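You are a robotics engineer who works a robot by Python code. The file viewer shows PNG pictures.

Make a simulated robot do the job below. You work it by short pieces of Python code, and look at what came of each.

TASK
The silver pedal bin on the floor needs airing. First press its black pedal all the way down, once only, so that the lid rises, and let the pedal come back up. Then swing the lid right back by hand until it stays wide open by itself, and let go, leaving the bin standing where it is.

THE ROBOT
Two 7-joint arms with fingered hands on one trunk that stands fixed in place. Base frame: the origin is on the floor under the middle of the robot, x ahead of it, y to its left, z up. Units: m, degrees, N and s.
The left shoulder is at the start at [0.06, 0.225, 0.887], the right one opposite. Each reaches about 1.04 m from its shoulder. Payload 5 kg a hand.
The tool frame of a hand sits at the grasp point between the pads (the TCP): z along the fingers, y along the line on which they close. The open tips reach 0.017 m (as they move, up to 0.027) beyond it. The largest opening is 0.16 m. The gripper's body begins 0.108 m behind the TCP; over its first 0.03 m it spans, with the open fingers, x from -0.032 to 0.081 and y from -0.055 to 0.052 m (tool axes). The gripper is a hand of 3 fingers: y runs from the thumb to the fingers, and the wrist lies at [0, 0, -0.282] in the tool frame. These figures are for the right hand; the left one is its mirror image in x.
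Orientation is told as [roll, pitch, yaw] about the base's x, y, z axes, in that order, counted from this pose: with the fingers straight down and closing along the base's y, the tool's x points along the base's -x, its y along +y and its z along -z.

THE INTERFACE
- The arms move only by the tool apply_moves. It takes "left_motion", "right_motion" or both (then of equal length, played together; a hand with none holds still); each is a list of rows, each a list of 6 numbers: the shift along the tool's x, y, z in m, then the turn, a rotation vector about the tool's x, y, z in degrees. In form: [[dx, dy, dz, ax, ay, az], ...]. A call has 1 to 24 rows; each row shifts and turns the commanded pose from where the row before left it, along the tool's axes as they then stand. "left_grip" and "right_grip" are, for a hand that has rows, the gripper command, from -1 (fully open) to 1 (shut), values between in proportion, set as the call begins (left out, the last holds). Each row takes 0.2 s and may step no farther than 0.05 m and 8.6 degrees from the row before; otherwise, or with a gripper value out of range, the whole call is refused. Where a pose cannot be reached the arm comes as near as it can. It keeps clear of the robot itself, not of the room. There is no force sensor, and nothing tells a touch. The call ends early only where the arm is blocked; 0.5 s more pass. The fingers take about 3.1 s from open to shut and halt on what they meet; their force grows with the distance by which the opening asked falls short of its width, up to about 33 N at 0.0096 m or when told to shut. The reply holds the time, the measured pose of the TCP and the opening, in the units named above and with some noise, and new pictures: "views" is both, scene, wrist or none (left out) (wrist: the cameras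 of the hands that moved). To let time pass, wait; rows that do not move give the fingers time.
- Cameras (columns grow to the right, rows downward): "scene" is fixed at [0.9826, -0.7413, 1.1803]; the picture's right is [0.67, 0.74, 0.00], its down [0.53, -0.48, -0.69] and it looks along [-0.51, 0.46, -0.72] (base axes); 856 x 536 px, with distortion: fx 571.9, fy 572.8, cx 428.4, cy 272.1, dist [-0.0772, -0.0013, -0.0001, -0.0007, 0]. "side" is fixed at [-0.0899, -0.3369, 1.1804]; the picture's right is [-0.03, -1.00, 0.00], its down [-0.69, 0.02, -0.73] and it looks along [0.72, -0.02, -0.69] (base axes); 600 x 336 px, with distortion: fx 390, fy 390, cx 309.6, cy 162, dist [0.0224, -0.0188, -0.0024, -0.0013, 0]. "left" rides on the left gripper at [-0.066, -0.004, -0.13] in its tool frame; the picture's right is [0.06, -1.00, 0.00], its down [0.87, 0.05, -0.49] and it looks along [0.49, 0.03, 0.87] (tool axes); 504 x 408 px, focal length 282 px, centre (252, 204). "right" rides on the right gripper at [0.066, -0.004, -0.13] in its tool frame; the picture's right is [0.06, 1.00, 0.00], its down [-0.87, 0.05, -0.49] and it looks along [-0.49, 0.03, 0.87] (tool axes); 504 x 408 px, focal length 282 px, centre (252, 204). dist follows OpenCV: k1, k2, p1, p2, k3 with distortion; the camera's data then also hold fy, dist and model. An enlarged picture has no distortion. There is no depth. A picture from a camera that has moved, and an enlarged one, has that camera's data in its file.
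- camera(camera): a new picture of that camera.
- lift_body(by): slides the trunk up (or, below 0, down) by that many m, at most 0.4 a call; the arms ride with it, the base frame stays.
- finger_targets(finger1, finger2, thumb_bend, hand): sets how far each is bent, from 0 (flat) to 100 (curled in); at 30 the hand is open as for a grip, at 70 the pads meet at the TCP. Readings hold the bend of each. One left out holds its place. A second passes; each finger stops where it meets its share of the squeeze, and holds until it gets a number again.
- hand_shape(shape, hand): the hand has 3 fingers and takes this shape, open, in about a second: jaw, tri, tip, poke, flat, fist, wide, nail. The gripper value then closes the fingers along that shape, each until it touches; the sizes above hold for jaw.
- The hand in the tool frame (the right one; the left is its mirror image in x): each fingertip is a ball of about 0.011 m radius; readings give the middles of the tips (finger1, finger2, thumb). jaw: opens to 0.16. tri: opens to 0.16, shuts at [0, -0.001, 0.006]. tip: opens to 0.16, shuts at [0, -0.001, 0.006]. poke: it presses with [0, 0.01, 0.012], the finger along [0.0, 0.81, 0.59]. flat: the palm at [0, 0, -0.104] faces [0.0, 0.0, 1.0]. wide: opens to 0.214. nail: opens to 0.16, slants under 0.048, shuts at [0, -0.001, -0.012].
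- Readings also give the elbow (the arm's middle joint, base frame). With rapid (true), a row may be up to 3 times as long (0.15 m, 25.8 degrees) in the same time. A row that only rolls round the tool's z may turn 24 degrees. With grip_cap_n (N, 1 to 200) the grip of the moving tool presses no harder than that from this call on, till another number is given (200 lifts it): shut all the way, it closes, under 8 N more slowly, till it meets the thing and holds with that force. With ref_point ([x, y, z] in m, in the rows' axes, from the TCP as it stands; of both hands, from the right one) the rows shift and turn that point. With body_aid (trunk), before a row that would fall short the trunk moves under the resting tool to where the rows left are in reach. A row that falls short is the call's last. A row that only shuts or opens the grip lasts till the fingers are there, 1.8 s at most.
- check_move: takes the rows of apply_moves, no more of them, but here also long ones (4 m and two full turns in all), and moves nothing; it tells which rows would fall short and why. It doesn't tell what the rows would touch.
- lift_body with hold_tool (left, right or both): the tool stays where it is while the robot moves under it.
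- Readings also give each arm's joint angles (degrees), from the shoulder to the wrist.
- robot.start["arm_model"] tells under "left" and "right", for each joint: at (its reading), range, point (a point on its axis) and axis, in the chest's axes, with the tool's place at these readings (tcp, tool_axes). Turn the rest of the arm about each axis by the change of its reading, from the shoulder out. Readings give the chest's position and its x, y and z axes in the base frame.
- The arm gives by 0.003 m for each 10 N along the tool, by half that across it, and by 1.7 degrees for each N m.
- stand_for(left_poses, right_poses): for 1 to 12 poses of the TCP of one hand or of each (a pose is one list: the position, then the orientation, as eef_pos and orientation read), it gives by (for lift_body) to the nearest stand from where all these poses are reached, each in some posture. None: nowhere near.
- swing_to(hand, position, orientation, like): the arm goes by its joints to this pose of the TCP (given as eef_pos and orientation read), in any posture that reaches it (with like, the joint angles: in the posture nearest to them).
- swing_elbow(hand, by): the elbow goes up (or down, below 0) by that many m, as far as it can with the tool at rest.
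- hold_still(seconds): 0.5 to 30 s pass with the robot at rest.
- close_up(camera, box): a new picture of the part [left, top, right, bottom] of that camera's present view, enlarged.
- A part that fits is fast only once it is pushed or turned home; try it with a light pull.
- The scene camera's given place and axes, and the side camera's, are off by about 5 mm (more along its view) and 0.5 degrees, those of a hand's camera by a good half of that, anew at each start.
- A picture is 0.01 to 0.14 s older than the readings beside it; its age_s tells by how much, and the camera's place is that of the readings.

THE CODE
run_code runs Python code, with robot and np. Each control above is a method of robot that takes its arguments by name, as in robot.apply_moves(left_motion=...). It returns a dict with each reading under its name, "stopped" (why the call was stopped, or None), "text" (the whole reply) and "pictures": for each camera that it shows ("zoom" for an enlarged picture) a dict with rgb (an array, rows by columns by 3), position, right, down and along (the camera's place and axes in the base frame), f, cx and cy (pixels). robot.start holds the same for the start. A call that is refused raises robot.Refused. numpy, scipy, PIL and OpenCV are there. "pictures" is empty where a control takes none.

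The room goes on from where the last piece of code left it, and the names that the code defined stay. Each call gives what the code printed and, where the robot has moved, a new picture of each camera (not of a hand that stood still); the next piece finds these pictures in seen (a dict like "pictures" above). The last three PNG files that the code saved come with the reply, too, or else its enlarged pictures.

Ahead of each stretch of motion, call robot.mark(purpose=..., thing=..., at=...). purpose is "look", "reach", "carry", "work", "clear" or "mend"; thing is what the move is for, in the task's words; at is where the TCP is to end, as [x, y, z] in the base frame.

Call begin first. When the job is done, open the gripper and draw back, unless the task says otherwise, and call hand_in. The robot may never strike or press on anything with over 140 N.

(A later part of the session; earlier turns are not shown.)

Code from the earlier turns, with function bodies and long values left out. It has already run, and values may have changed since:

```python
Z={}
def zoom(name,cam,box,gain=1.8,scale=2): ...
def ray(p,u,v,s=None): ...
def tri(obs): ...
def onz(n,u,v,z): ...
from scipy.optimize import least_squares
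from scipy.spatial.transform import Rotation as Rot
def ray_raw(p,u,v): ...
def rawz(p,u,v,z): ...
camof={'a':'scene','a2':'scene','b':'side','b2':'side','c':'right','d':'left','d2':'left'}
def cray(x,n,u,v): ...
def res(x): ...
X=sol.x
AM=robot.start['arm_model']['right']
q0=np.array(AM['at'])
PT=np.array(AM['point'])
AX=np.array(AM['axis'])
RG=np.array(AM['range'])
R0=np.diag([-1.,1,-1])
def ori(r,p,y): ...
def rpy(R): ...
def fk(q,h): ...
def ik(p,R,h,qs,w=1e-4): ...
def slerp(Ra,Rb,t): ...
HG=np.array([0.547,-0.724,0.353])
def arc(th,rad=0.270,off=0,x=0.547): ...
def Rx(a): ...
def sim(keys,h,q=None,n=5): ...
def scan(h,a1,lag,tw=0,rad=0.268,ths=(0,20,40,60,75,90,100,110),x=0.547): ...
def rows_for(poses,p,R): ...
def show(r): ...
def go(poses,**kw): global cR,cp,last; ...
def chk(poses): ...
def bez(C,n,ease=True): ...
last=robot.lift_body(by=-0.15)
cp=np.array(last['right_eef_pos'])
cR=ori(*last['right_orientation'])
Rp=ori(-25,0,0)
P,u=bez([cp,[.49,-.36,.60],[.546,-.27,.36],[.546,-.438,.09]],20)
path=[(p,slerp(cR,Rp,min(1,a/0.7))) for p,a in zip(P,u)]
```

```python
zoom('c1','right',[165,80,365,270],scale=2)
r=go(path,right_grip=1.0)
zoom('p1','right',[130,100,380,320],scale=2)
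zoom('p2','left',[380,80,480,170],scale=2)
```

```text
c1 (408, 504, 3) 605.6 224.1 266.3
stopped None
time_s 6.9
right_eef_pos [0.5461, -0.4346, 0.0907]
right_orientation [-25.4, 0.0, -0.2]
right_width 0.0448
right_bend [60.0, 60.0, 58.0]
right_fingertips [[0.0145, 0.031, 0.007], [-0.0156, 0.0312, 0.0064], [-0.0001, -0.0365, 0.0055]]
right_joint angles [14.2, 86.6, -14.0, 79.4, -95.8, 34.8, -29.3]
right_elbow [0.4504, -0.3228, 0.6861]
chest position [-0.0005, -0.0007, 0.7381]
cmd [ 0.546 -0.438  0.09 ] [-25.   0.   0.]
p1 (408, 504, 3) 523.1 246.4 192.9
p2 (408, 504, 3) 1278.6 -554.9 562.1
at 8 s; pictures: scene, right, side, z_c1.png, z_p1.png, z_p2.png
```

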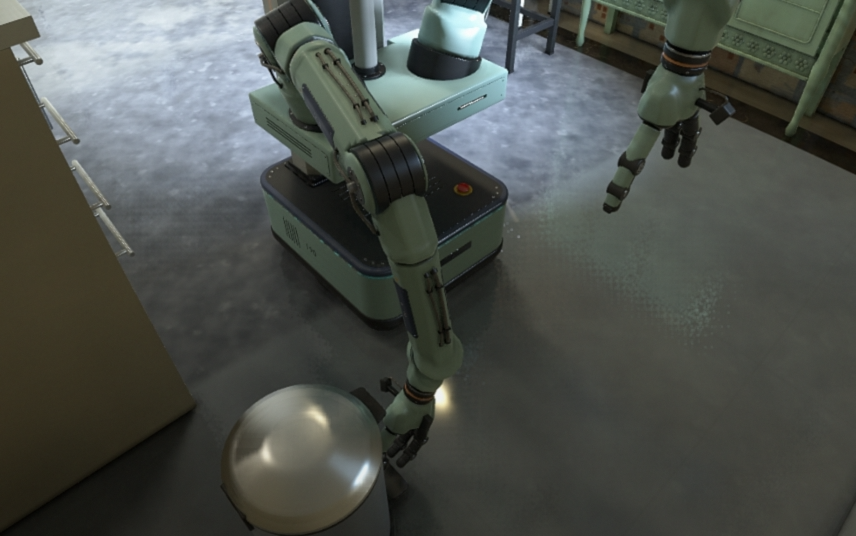

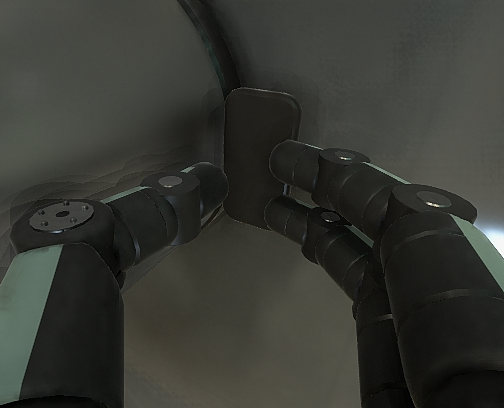

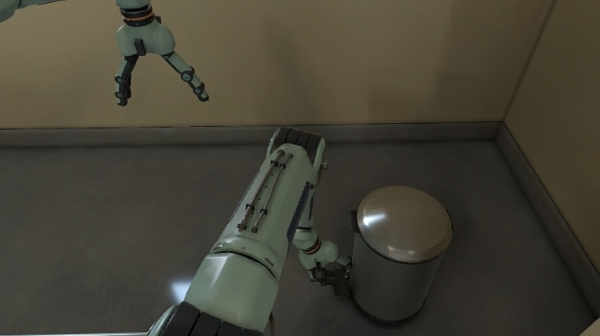

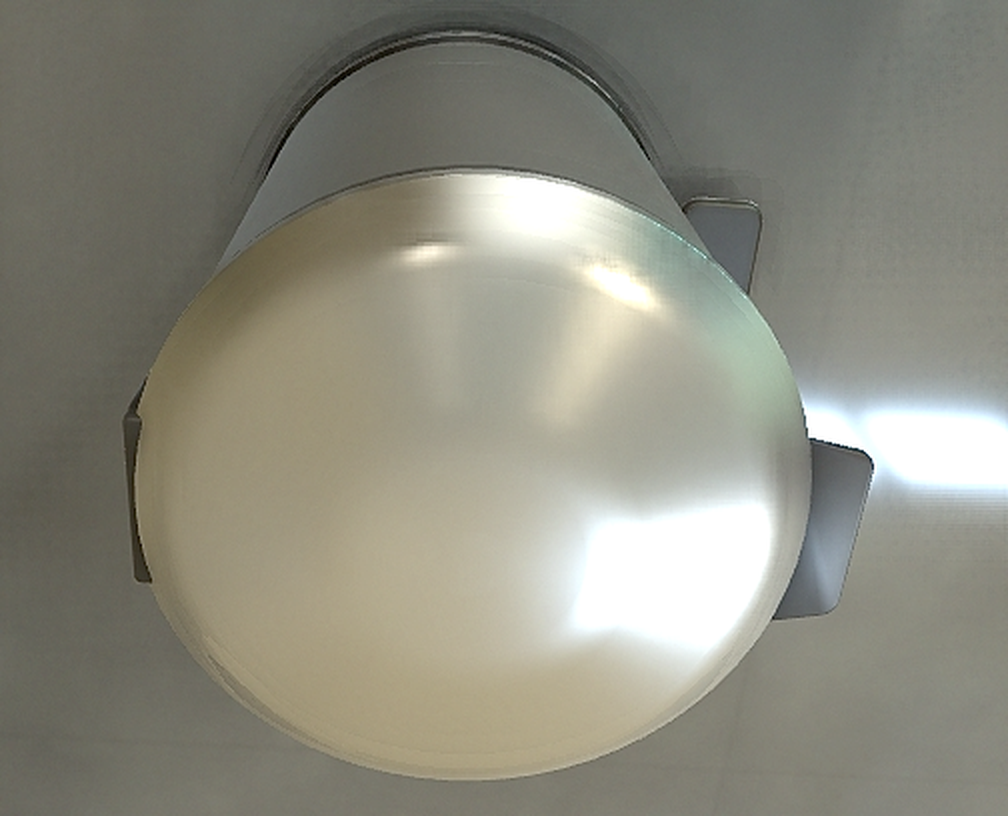

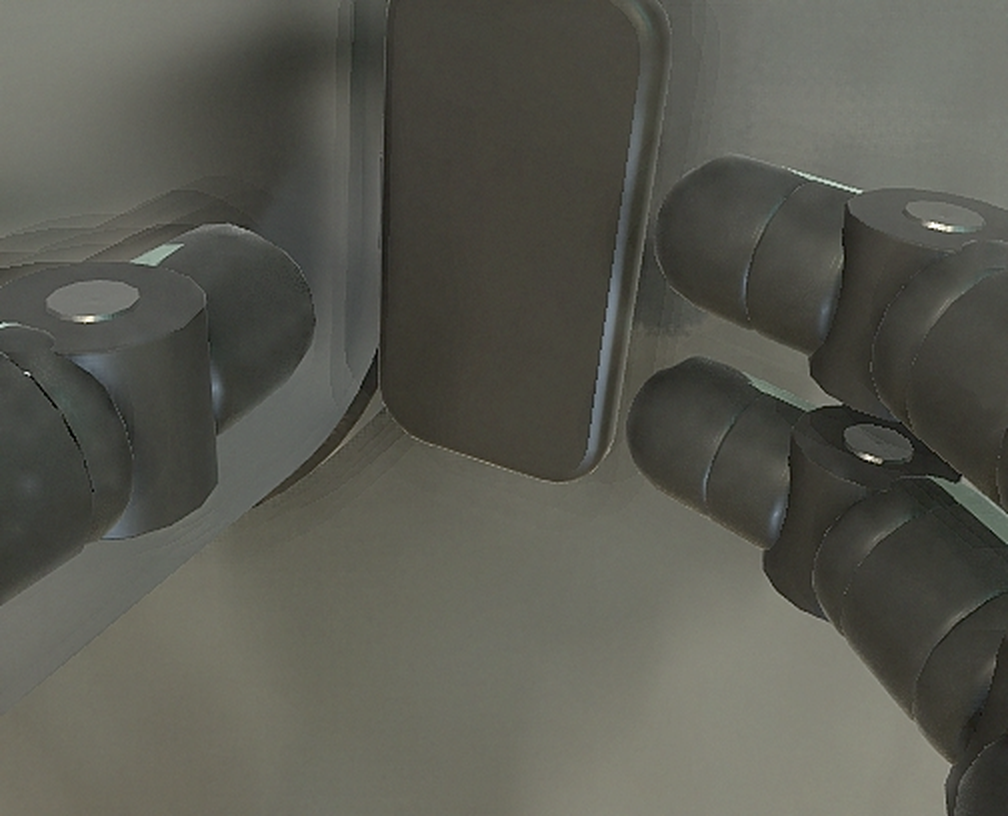

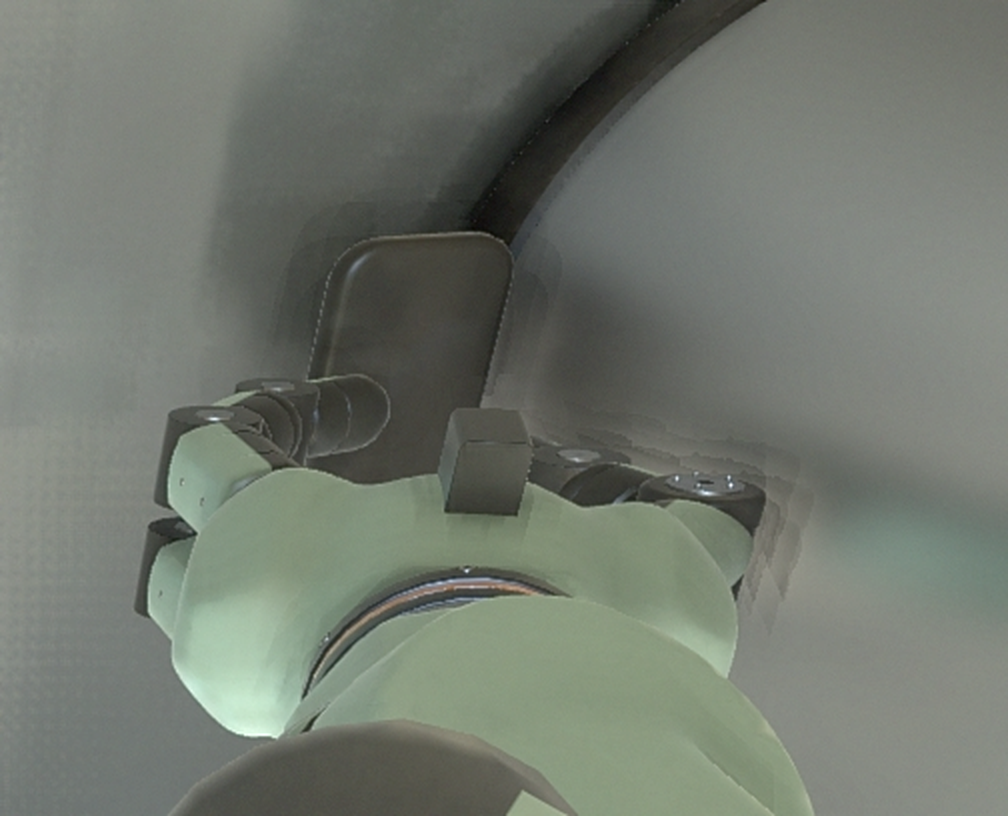

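```python
print(last['text'])
r=robot.camera(camera='right');print(r['text']);print(r.keys())
zoom('a3','scene',[205,365,425,536],scale=1)
zoom('b3','side',[315,180,465,330],scale=3)
zoom('p3','right',[0,0,504,408],scale=2)
```

```text
time_s: 6.9
left_eef_pos: [0.6928, -0.0141, 0.6644]
left_orientation: [0.0, 0.0, -0.1]
left_width: 0.1602
left_shape: jaw
left_bend: [30.0, 30.0, 30.0]
left_fingertips: [[-0.0145, 0.0915, 0.0061], [0.0145, 0.0915, 0.0062], [-0.0004, -0.0913, 0.0049]]
left_joint angles: [-34.0, 56.8, -20.9, 54.1, -29.4, 93.7, 83.3]
left_elbow: [0.3622, 0.1135, 0.9794]
right_eef_pos: [0.5461, -0.4346, 0.0907]
right_orientation: [-25.4, 0.0, -0.2]
right_width: 0.0448
right_shape: jaw
right_bend: [60.0, 60.0, 58.0]
right_fingertips: [[0.0145, 0.031, 0.007], [-0.0156, 0.0312, 0.0064], [-0.0001, -0.0365, 0.0055]]
right_joint angles: [14.2, 86.6, -14.0, 79.4, -95.8, 34.8, -29.3]
right_elbow: [0.4504, -0.3228, 0.6861]
right joints allow a turn about the tool's z of: [240.0, -140.0]
trunk travel left (down, up): [-0.125, 0.465]
chest position: [-0.0005, -0.0007, 0.7381]
chest axes: [[1.0, 0.0005, 0.0], [-0.0005, 1.0, 0.0], [0.0, 0.0, 1.0]]
taken
dict_keys(['stopped', 'text', 'taken', 'pictures'])
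a3 (537, 856, 3) 1718.5 778.6 -279.4
b3 (332, 600, 3) 863.3 122.1 -39.9
p3 (408, 504, 3) 282.0 252.0 204.0
at 8 s; pictures: z_a3.png, z_b3.png, z_p3.png
```

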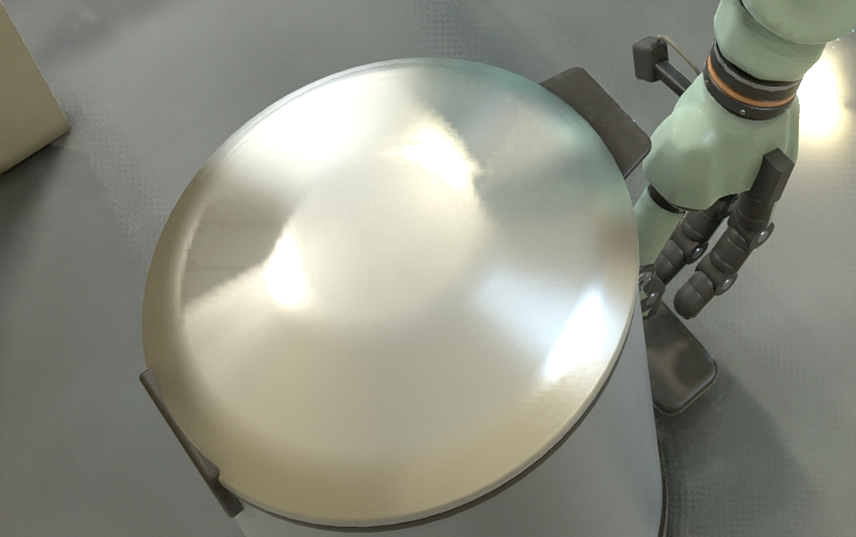

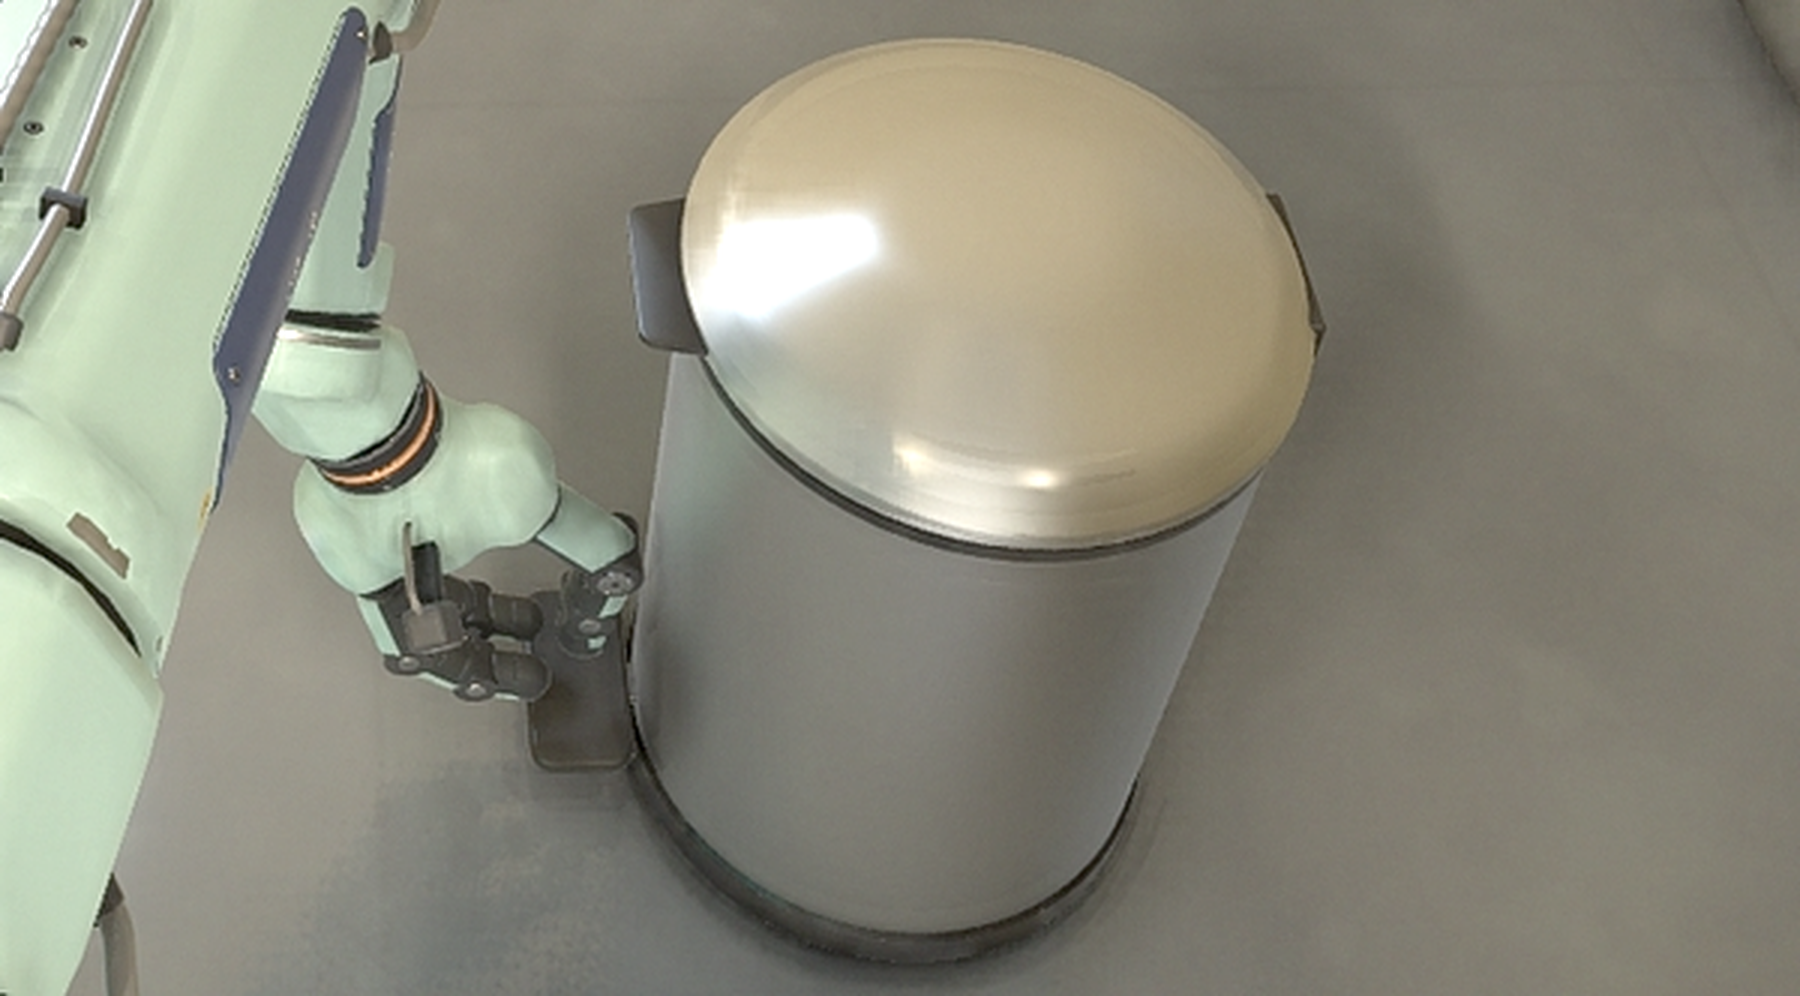

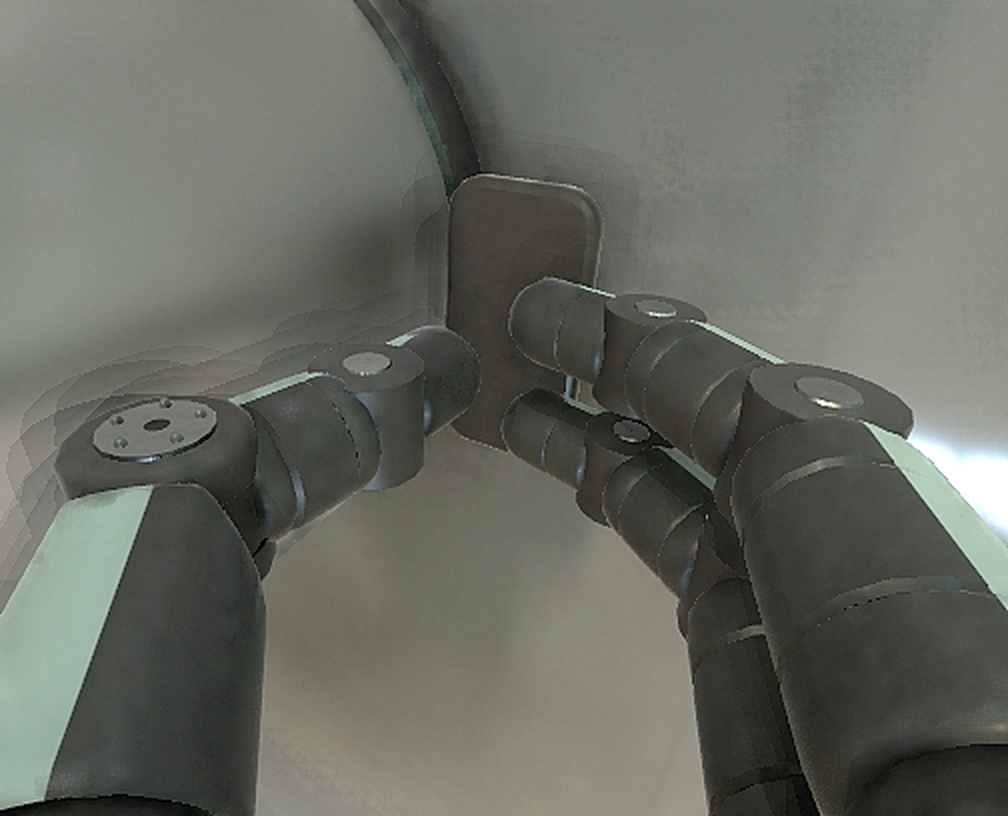

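```python
camof.update({'a3':'scene','b3':'side','p1':'right','p3':'right','p2':'left','c1':'right'})
def tri2(obs):
    A=np.zeros((3,3));b=np.zeros(3);R=[]
    for n,u,v in obs:
        o,d=cray(X,n,u,v);M=np.eye(3)-np.outer(d,d);A+=M;b+=M@o;R.append((o,M))
    x=np.linalg.solve(A,b)
    return x.round(4),[round(float(np.linalg.norm(M@(x-o))),4) for o,M in R]
def onz2(n,u,v,z,raw=False):
    o,d=ray(Z[n],u,v) if raw else cray(X,n,u,v);return (o+d*(z-o[2])/d[2]).round(4)
print('tabF old/new',tri2([('a2',661,131),('b2',612,213)]),tri2([('a3',654,141),('b3',626,209)]))
print('tabN old/new',tri2([('a2',583,55),('b2',627,353)]),tri2([('a3',581,64),('b3',643,345)]))
print('hN old/new',tri2([('a2',151,368),('b2',1311,326)]),tri2([('a3',140,376),('b3',1326,326)]))
print('hF old/new',tri2([('a2',220,470),('b2',1265,195)]),tri2([('a3',209,478),('b3',1279,195)]))
for uv in [(450,260),(598,260),(580,260),(530,176),(480,443)]:
    print('pedal',uv,onz2('p3',*uv,.036,True),onz2('p3',*uv,.032,True))
print('c1 pedal outer',onz2('c1',760,230,.033),'tab',onz2('c1',857,530,.351),onz2('c1',810,520,.351))
print('left cam pedal', onz2('p2',322,320,.034),onz2('p2',500,320,.036),onz2('p2',430,234,.035))
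# finger joints in the tool frame
co=np.array([.066,-.004,-.13]);cr=np.array([.06,1,0]);cd=np.array([-.87,.05,-.49]);ca=np.array([-.49,.03,.87])
def tool_pt(n,u,v,xp):
    p=Z[n];s=p['scale'];u=(u+.5)/s-.5;v=(v+.5)/s-.5
    d=ca+cr*(u-p['cx'])/p['f']+cd*(v-p['cy'])/p['f'];return (co+d*(xp-co[0])/d[0]).round(4)
for nm,uv,xp in [('th knuckle c',(155,425),.02),('th knuckle out',(55,460),.018),('th dist',(368,362),.014),('th tip',(440,362),0),('f1 knuckle',(828,392),.031),('f1 kn out',(912,415),.03),('f1 dist',(655,308),.029),('f1 tip',(552,322),.015),('f2 tip',(537,428),-.015)]:
    print(nm,tool_pt('p3',*uv,xp))
print('thumb knuckle',tri2([('p3',155,425),('b3',617,581)]))
print(Z['p3']['position'],Z['p1']['position'])
```

```text
tabF old/new (array([ 0.5803, -0.4543,  0.3523]), [0.0001, 0.0001]) (array([ 0.5824, -0.4605,  0.3519]), [0.0002, 0.0002])
tabN old/new (array([ 0.5121, -0.4545,  0.35  ]), [0.0003, 0.0003]) (array([ 0.516 , -0.4601,  0.3503]), [0.0007, 0.0007])
hN old/new (array([ 0.5149, -0.7233,  0.3562]), [0.0004, 0.0004]) (array([ 0.5149, -0.7292,  0.3561]), [0.0003, 0.0003])
hF old/new (array([ 0.5811, -0.7233,  0.3561]), [0.0003, 0.0003]) (array([ 0.5809, -0.729 ,  0.3561]), [0.0002, 0.0002])
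pedal (450, 260) [ 0.5337 -0.4848  0.036 ] [ 0.5349 -0.4871  0.032 ]
pedal (598, 260) [ 0.5249 -0.4315  0.036 ] [ 0.5259 -0.4326  0.032 ]
pedal (580, 260) [ 0.5259 -0.4374  0.036 ] [ 0.5269 -0.4385  0.032 ]
pedal (530, 176) [ 0.5028 -0.4568  0.036 ] [ 0.5033 -0.4584  0.032 ]
pedal (480, 443) [ 0.6061 -0.4697  0.036 ] [ 0.609  -0.4716  0.032 ]
c1 pedal outer [ 0.5141 -0.4242  0.033 ] tab [ 0.5441 -0.4537  0.351 ] [ 0.541  -0.4724  0.351 ]
left cam pedal [ 0.5732 -0.4328  0.034 ] [ 0.5704 -0.4835  0.036 ] [ 0.5958 -0.4581  0.035 ]
th knuckle c [ 0.02   -0.053  -0.0588]
th knuckle out [ 0.018  -0.0633 -0.0658]
th dist [ 0.014  -0.03   -0.0206]
th tip [ 0.     -0.0177  0.0113]
f1 knuckle [ 0.031  0.045 -0.058]
f1 kn out [ 0.03    0.0554 -0.0619]
f1 dist [ 0.029   0.0294 -0.019 ]
f1 tip [0.015  0.0115 0.0071]
f2 tip [-0.015   0.01    0.0037]
thumb knuckle (array([ 0.5266, -0.4645,  0.1612]), [0.001, 0.001])
[ 0.4803 -0.3864  0.2114] [ 0.4807 -0.3823  0.2116]
at 8 s; pictures: none, as the robot has not moved
```

```python
robot.mark(purpose='work',thing='black pedal',at=[0.549,-0.451,0.036])
Rp2=ori(-34,0,0)
path=[([.547,-.440,.085],ori(-28,0,0)),([.548,-.445,.076],ori(-31.5,0,0)),([.549,-.450,.067],Rp2)]
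path+=[([.549,-.451,z],Rp2) for z in (.060,.056,.053,.050,.047,.044)]
r=go(path)
zoom('b4','side',[300,120,480,330],scale=3)
zoom('p4','right',[0,0,504,408],scale=2)
```

```text
stopped None
time_s 10.6
right_eef_pos [0.5485, -0.4495, 0.0496]
right_orientation [-34.0, -0.1, -0.4]
right_width 0.0
right_bend [74.0, 74.0, 73.0]
right_fingertips [[0.0156, 0.0001, 0.0043], [-0.0145, -0.0005, 0.0039], [-0.0003, -0.0061, 0.0014]]
right_joint angles [12.7, 97.1, -17.5, 67.8, -94.6, 41.9, -30.4]
right_elbow [0.4415, -0.2897, 0.6205]
chest position [-0.0008, -0.0005, 0.738]
cmd [ 0.549 -0.451  0.044] [-34.   0.   0.]
b4 (332, 600, 3) 616.7 173.0 66.3
p4 (408, 504, 3) 282.0 252.0 204.0
at 11 s; pictures: scene, right, side, z_b4.png, z_p4.png
```

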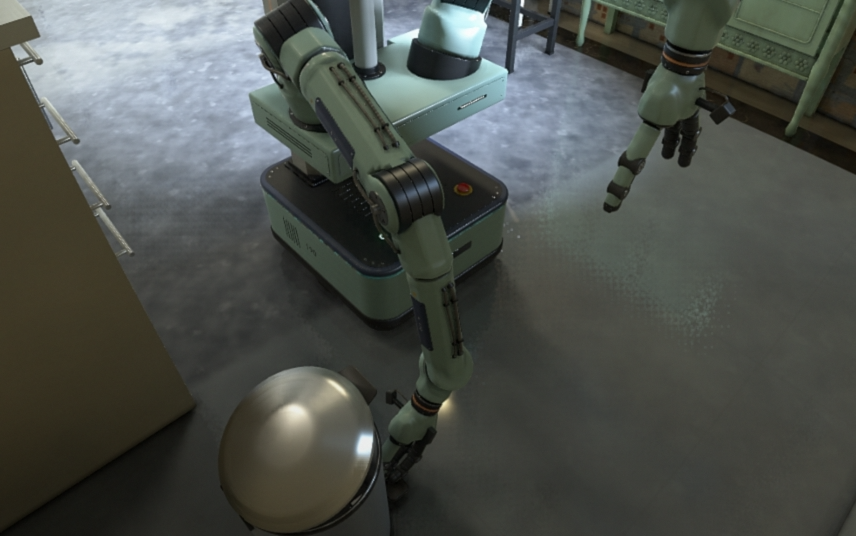

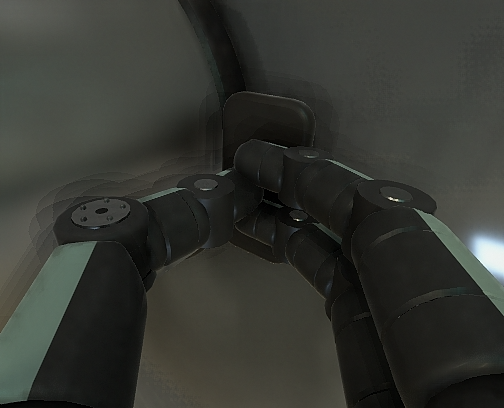

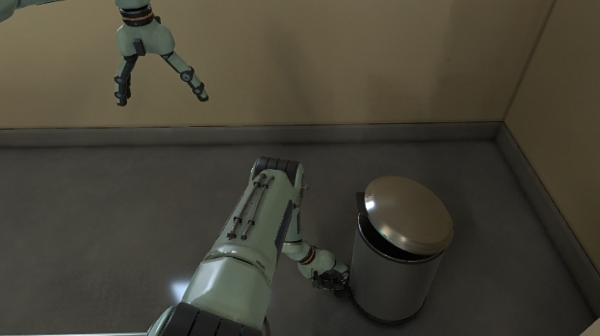

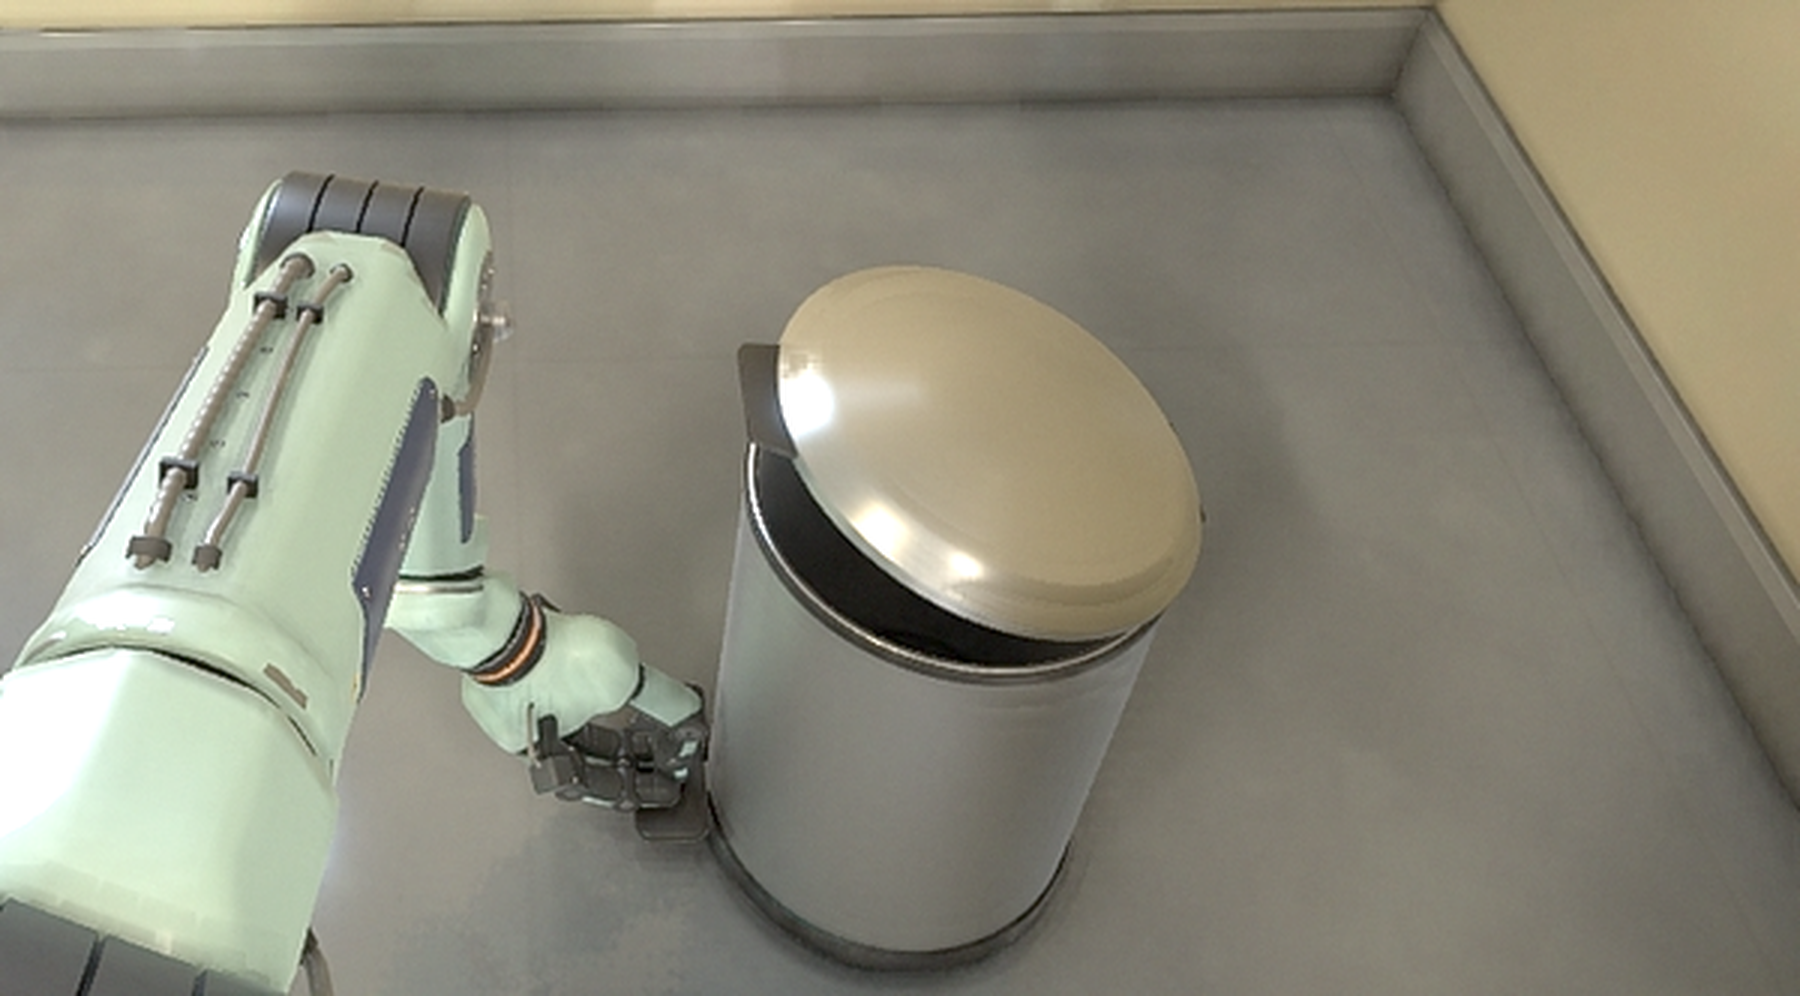

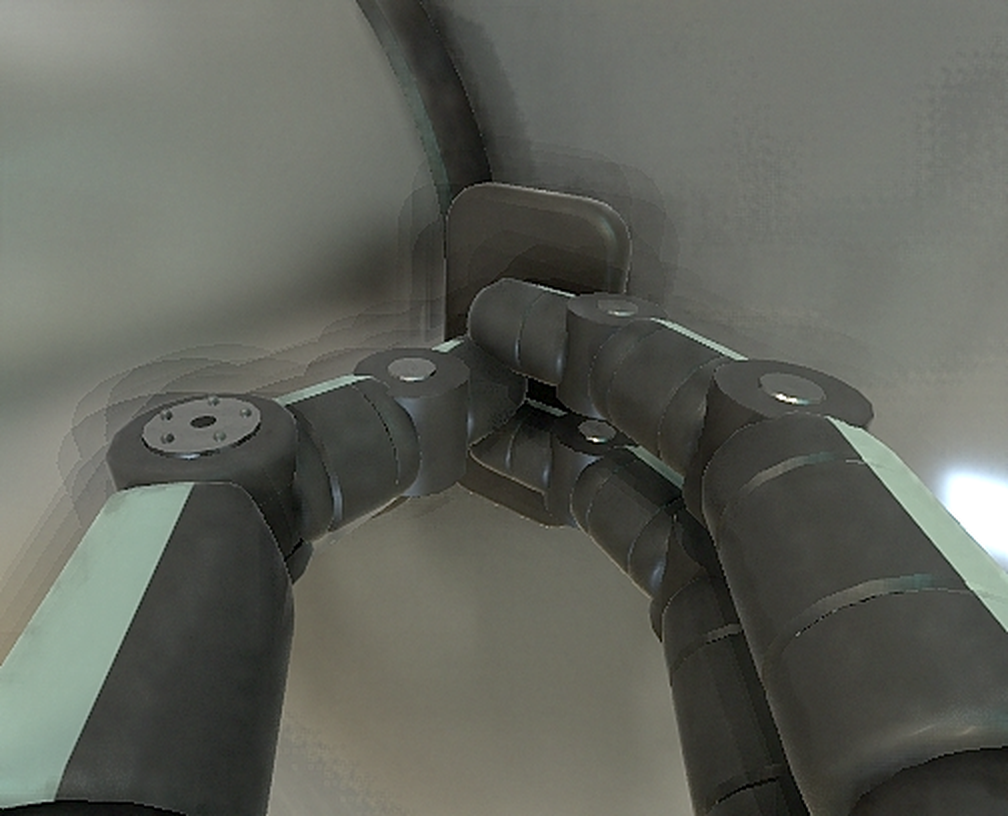

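```python
HG=np.array([0.548,-0.727,0.352])
def lidang(n,u,v,x):
    o,d=cray(X,n,u,v);q=o+d*(x-o[0])/d[0]
    return q.round(4),round(np.degrees(np.arctan2(q[2]-HG[2],q[1]-HG[1])),1),round(np.hypot(q[2]-HG[2],q[1]-HG[1]),4)
camof['b4']='side'
print(lidang('b4',737,343,.5815),lidang('b4',749,441,.514))
path=[([.549,-.450,z],Rp2) for z in (.0415,.039,.0365,.034,.0315,.029)]
r=go(path)
zoom('b5','side',[300,100,500,330],scale=3);camof['b5']='side'
zoom('a5','scene',[130,270,450,536],scale=2);camof['a5']='scene'
zoom('p5','right',[130,50,400,290],scale=2);camof['p5']='right'
```

```text
(array([ 0.5815, -0.4721,  0.431 ]), np.float64(17.2), np.float64(0.2668)) (array([ 0.514 , -0.4711,  0.4304]), np.float64(17.0), np.float64(0.2676))
stopped None
time_s 12.4
right_eef_pos [0.5497, -0.4499, 0.0344]
right_orientation [-34.2, -0.1, -0.4]
right_width 0.0
right_bend [74.0, 74.0, 73.0]
right_fingertips [[0.0156, 0.0001, 0.0043], [-0.0145, 0.0008, 0.0044], [-0.0003, -0.0061, 0.0014]]
right_joint angles [13.7, 99.6, -17.4, 64.1, -93.8, 42.4, -32.1]
right_elbow [0.4357, -0.2877, 0.6062]
chest position [-0.0006, -0.0005, 0.7379]
cmd [ 0.549 -0.45   0.029] [-34.   0.   0.]
b5 (332, 600, 3) 563.2 169.6 89.3
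a5 (537, 856, 3) 1109.4 707.9 4.0
p5 (408, 504, 3) 479.5 229.9 261.8
at 13 s; pictures: scene, right, side, z_b5.png, z_a5.png, z_p5.png
```

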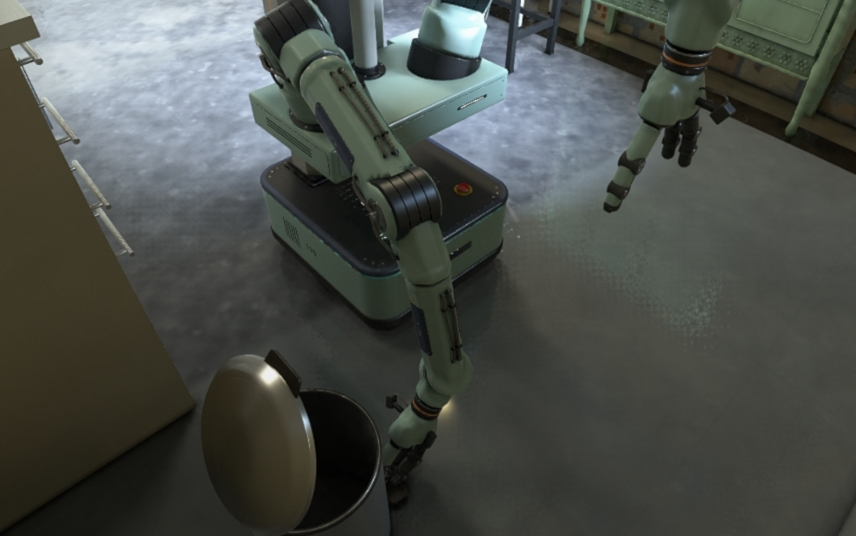

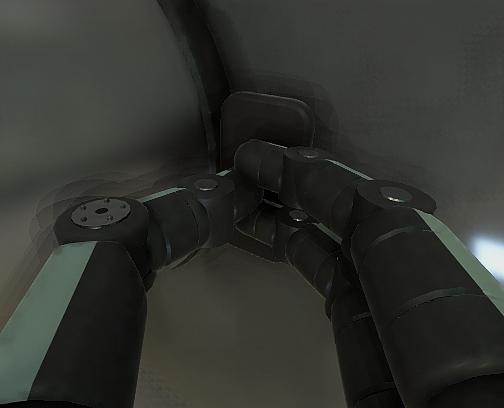

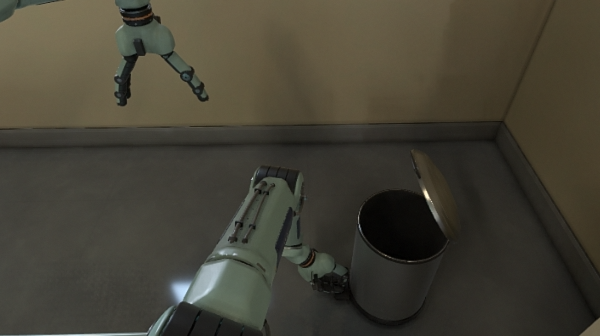

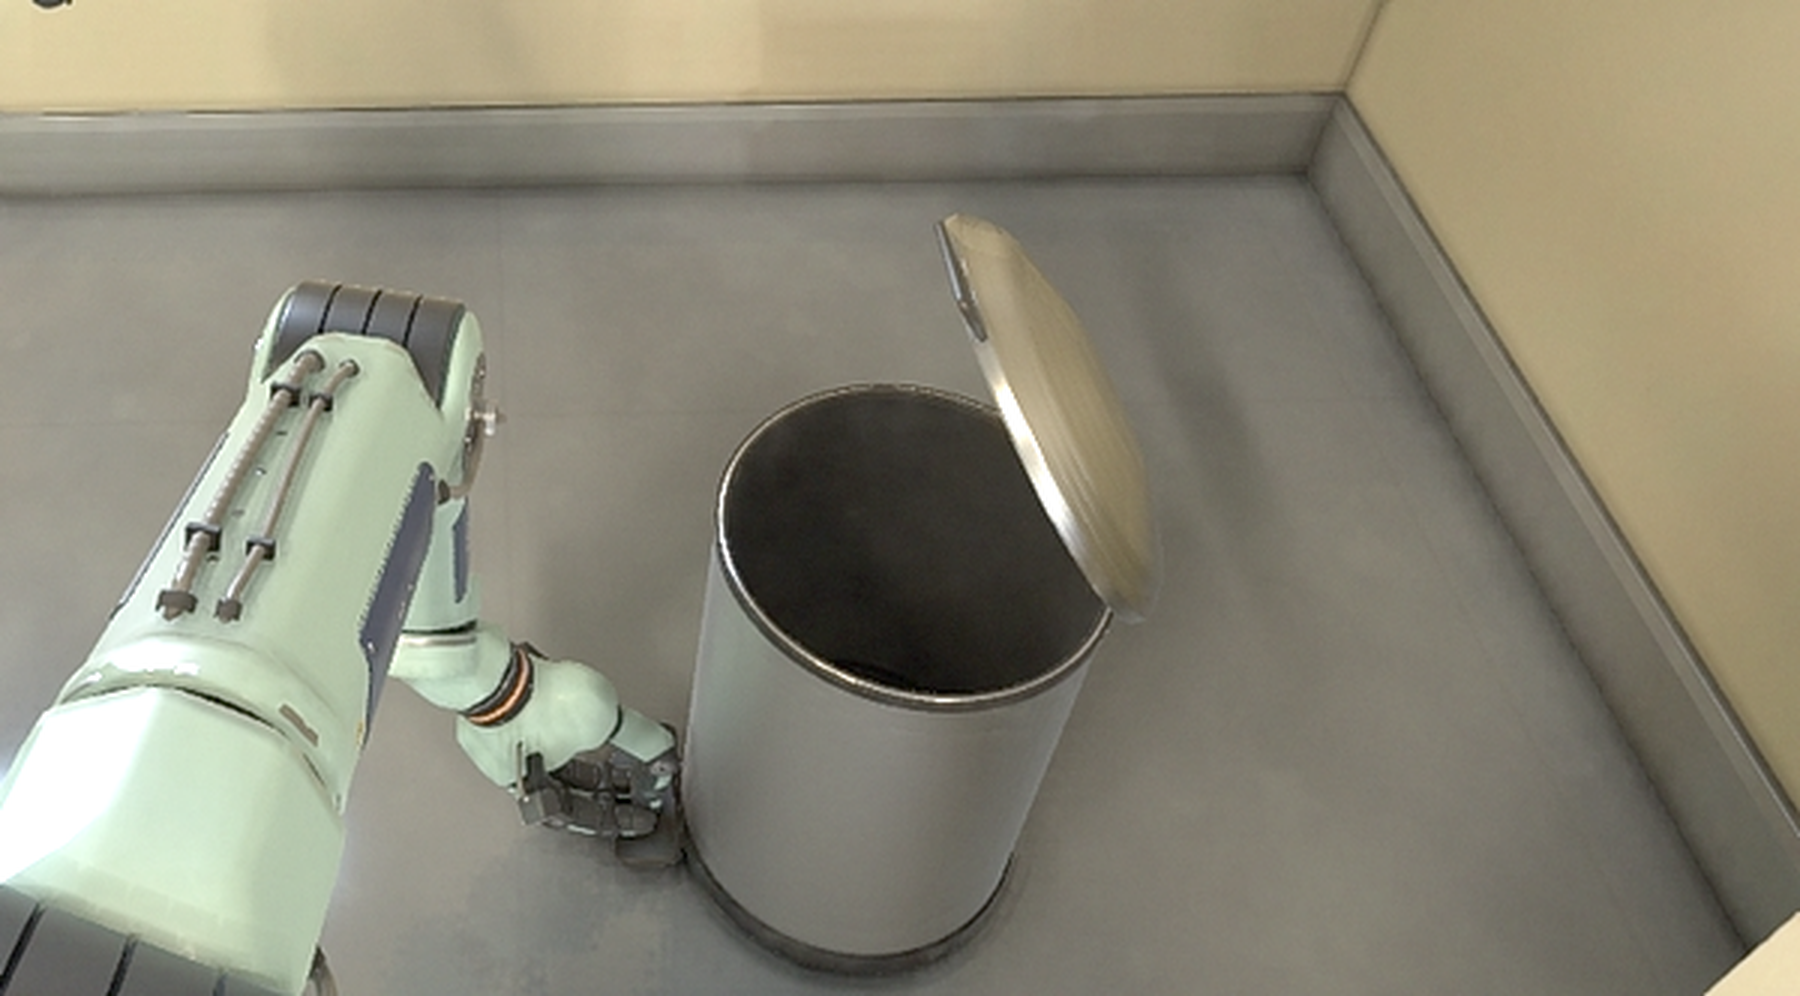

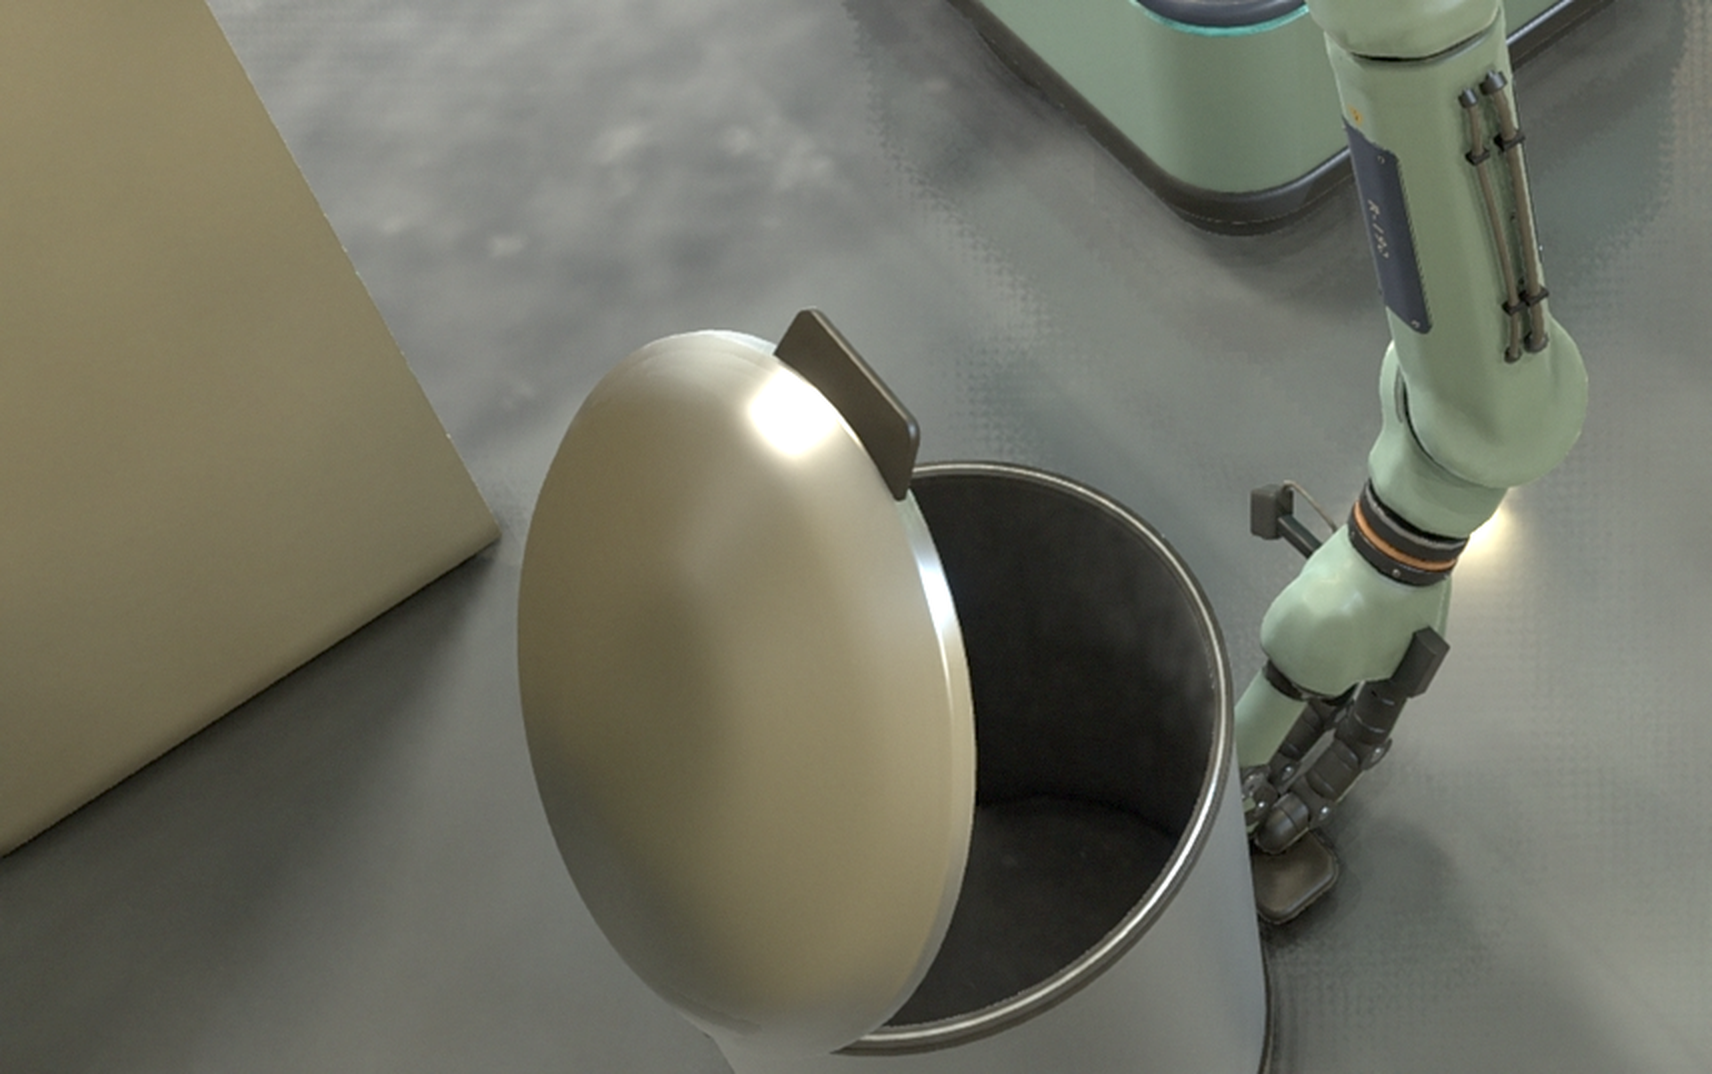

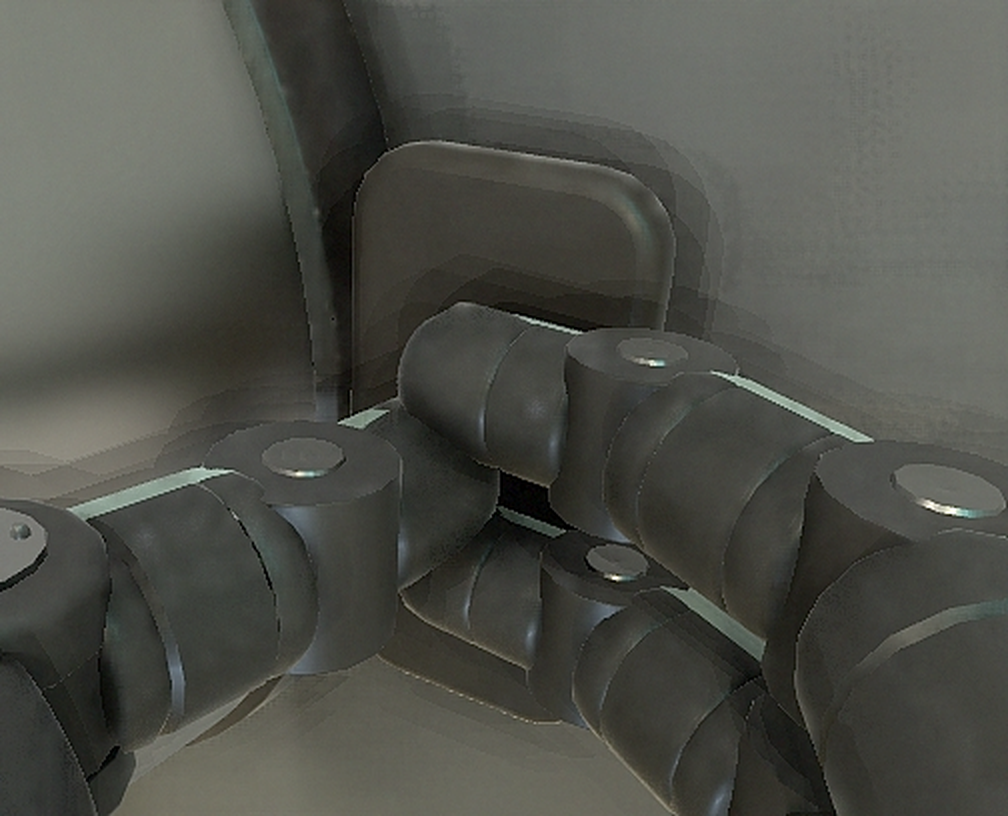

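```python
print(lidang('b5',938,222,.5815),lidang('b5',962,306,.514))
print(tri2([('b5',938,222),('a5',920,428)]),tri2([('b5',962,306),('a5',811,304)]))
path=[([.549,-.450,z],Rp2) for z in (.027,.025,.023)]
r=go(path)
zoom('b6','side',[300,100,500,330],scale=3);camof['b6']='side'
zoom('p6','right',[130,50,400,290],scale=2);camof['p6']='right'
```

```text
(array([ 0.5815, -0.5847,  0.5718]), np.float64(57.1), np.float64(0.2618)) (array([ 0.514 , -0.5824,  0.5752]), np.float64(57.1), np.float64(0.266))
(array([ 0.5814, -0.5851,  0.5718]), [0.0004, 0.0004]) (array([ 0.516 , -0.5844,  0.5729]), [0.0011, 0.0011])
stopped None
time_s 13.4
right_eef_pos [0.549, -0.4511, 0.0288]
right_orientation [-34.2, -0.1, -0.3]
right_width 0.0
right_bend [74.0, 74.0, 73.0]
right_fingertips [[0.0156, 0.0001, 0.0043], [-0.0146, 0.0005, 0.0039], [-0.0003, -0.0061, 0.0014]]
right_joint angles [14.0, 100.5, -17.4, 62.8, -93.6, 42.4, -32.5]
right_elbow [0.4348, -0.2873, 0.5989]
chest position [-0.0008, -0.0004, 0.7381]
cmd [ 0.549 -0.45   0.023] [-34.   0.   0.]
b6 (332, 600, 3) 563.2 169.6 89.3
p6 (408, 504, 3) 479.5 229.9 261.8
at 13 s; pictures: scene, right, side, z_b6.png, z_p6.png
```

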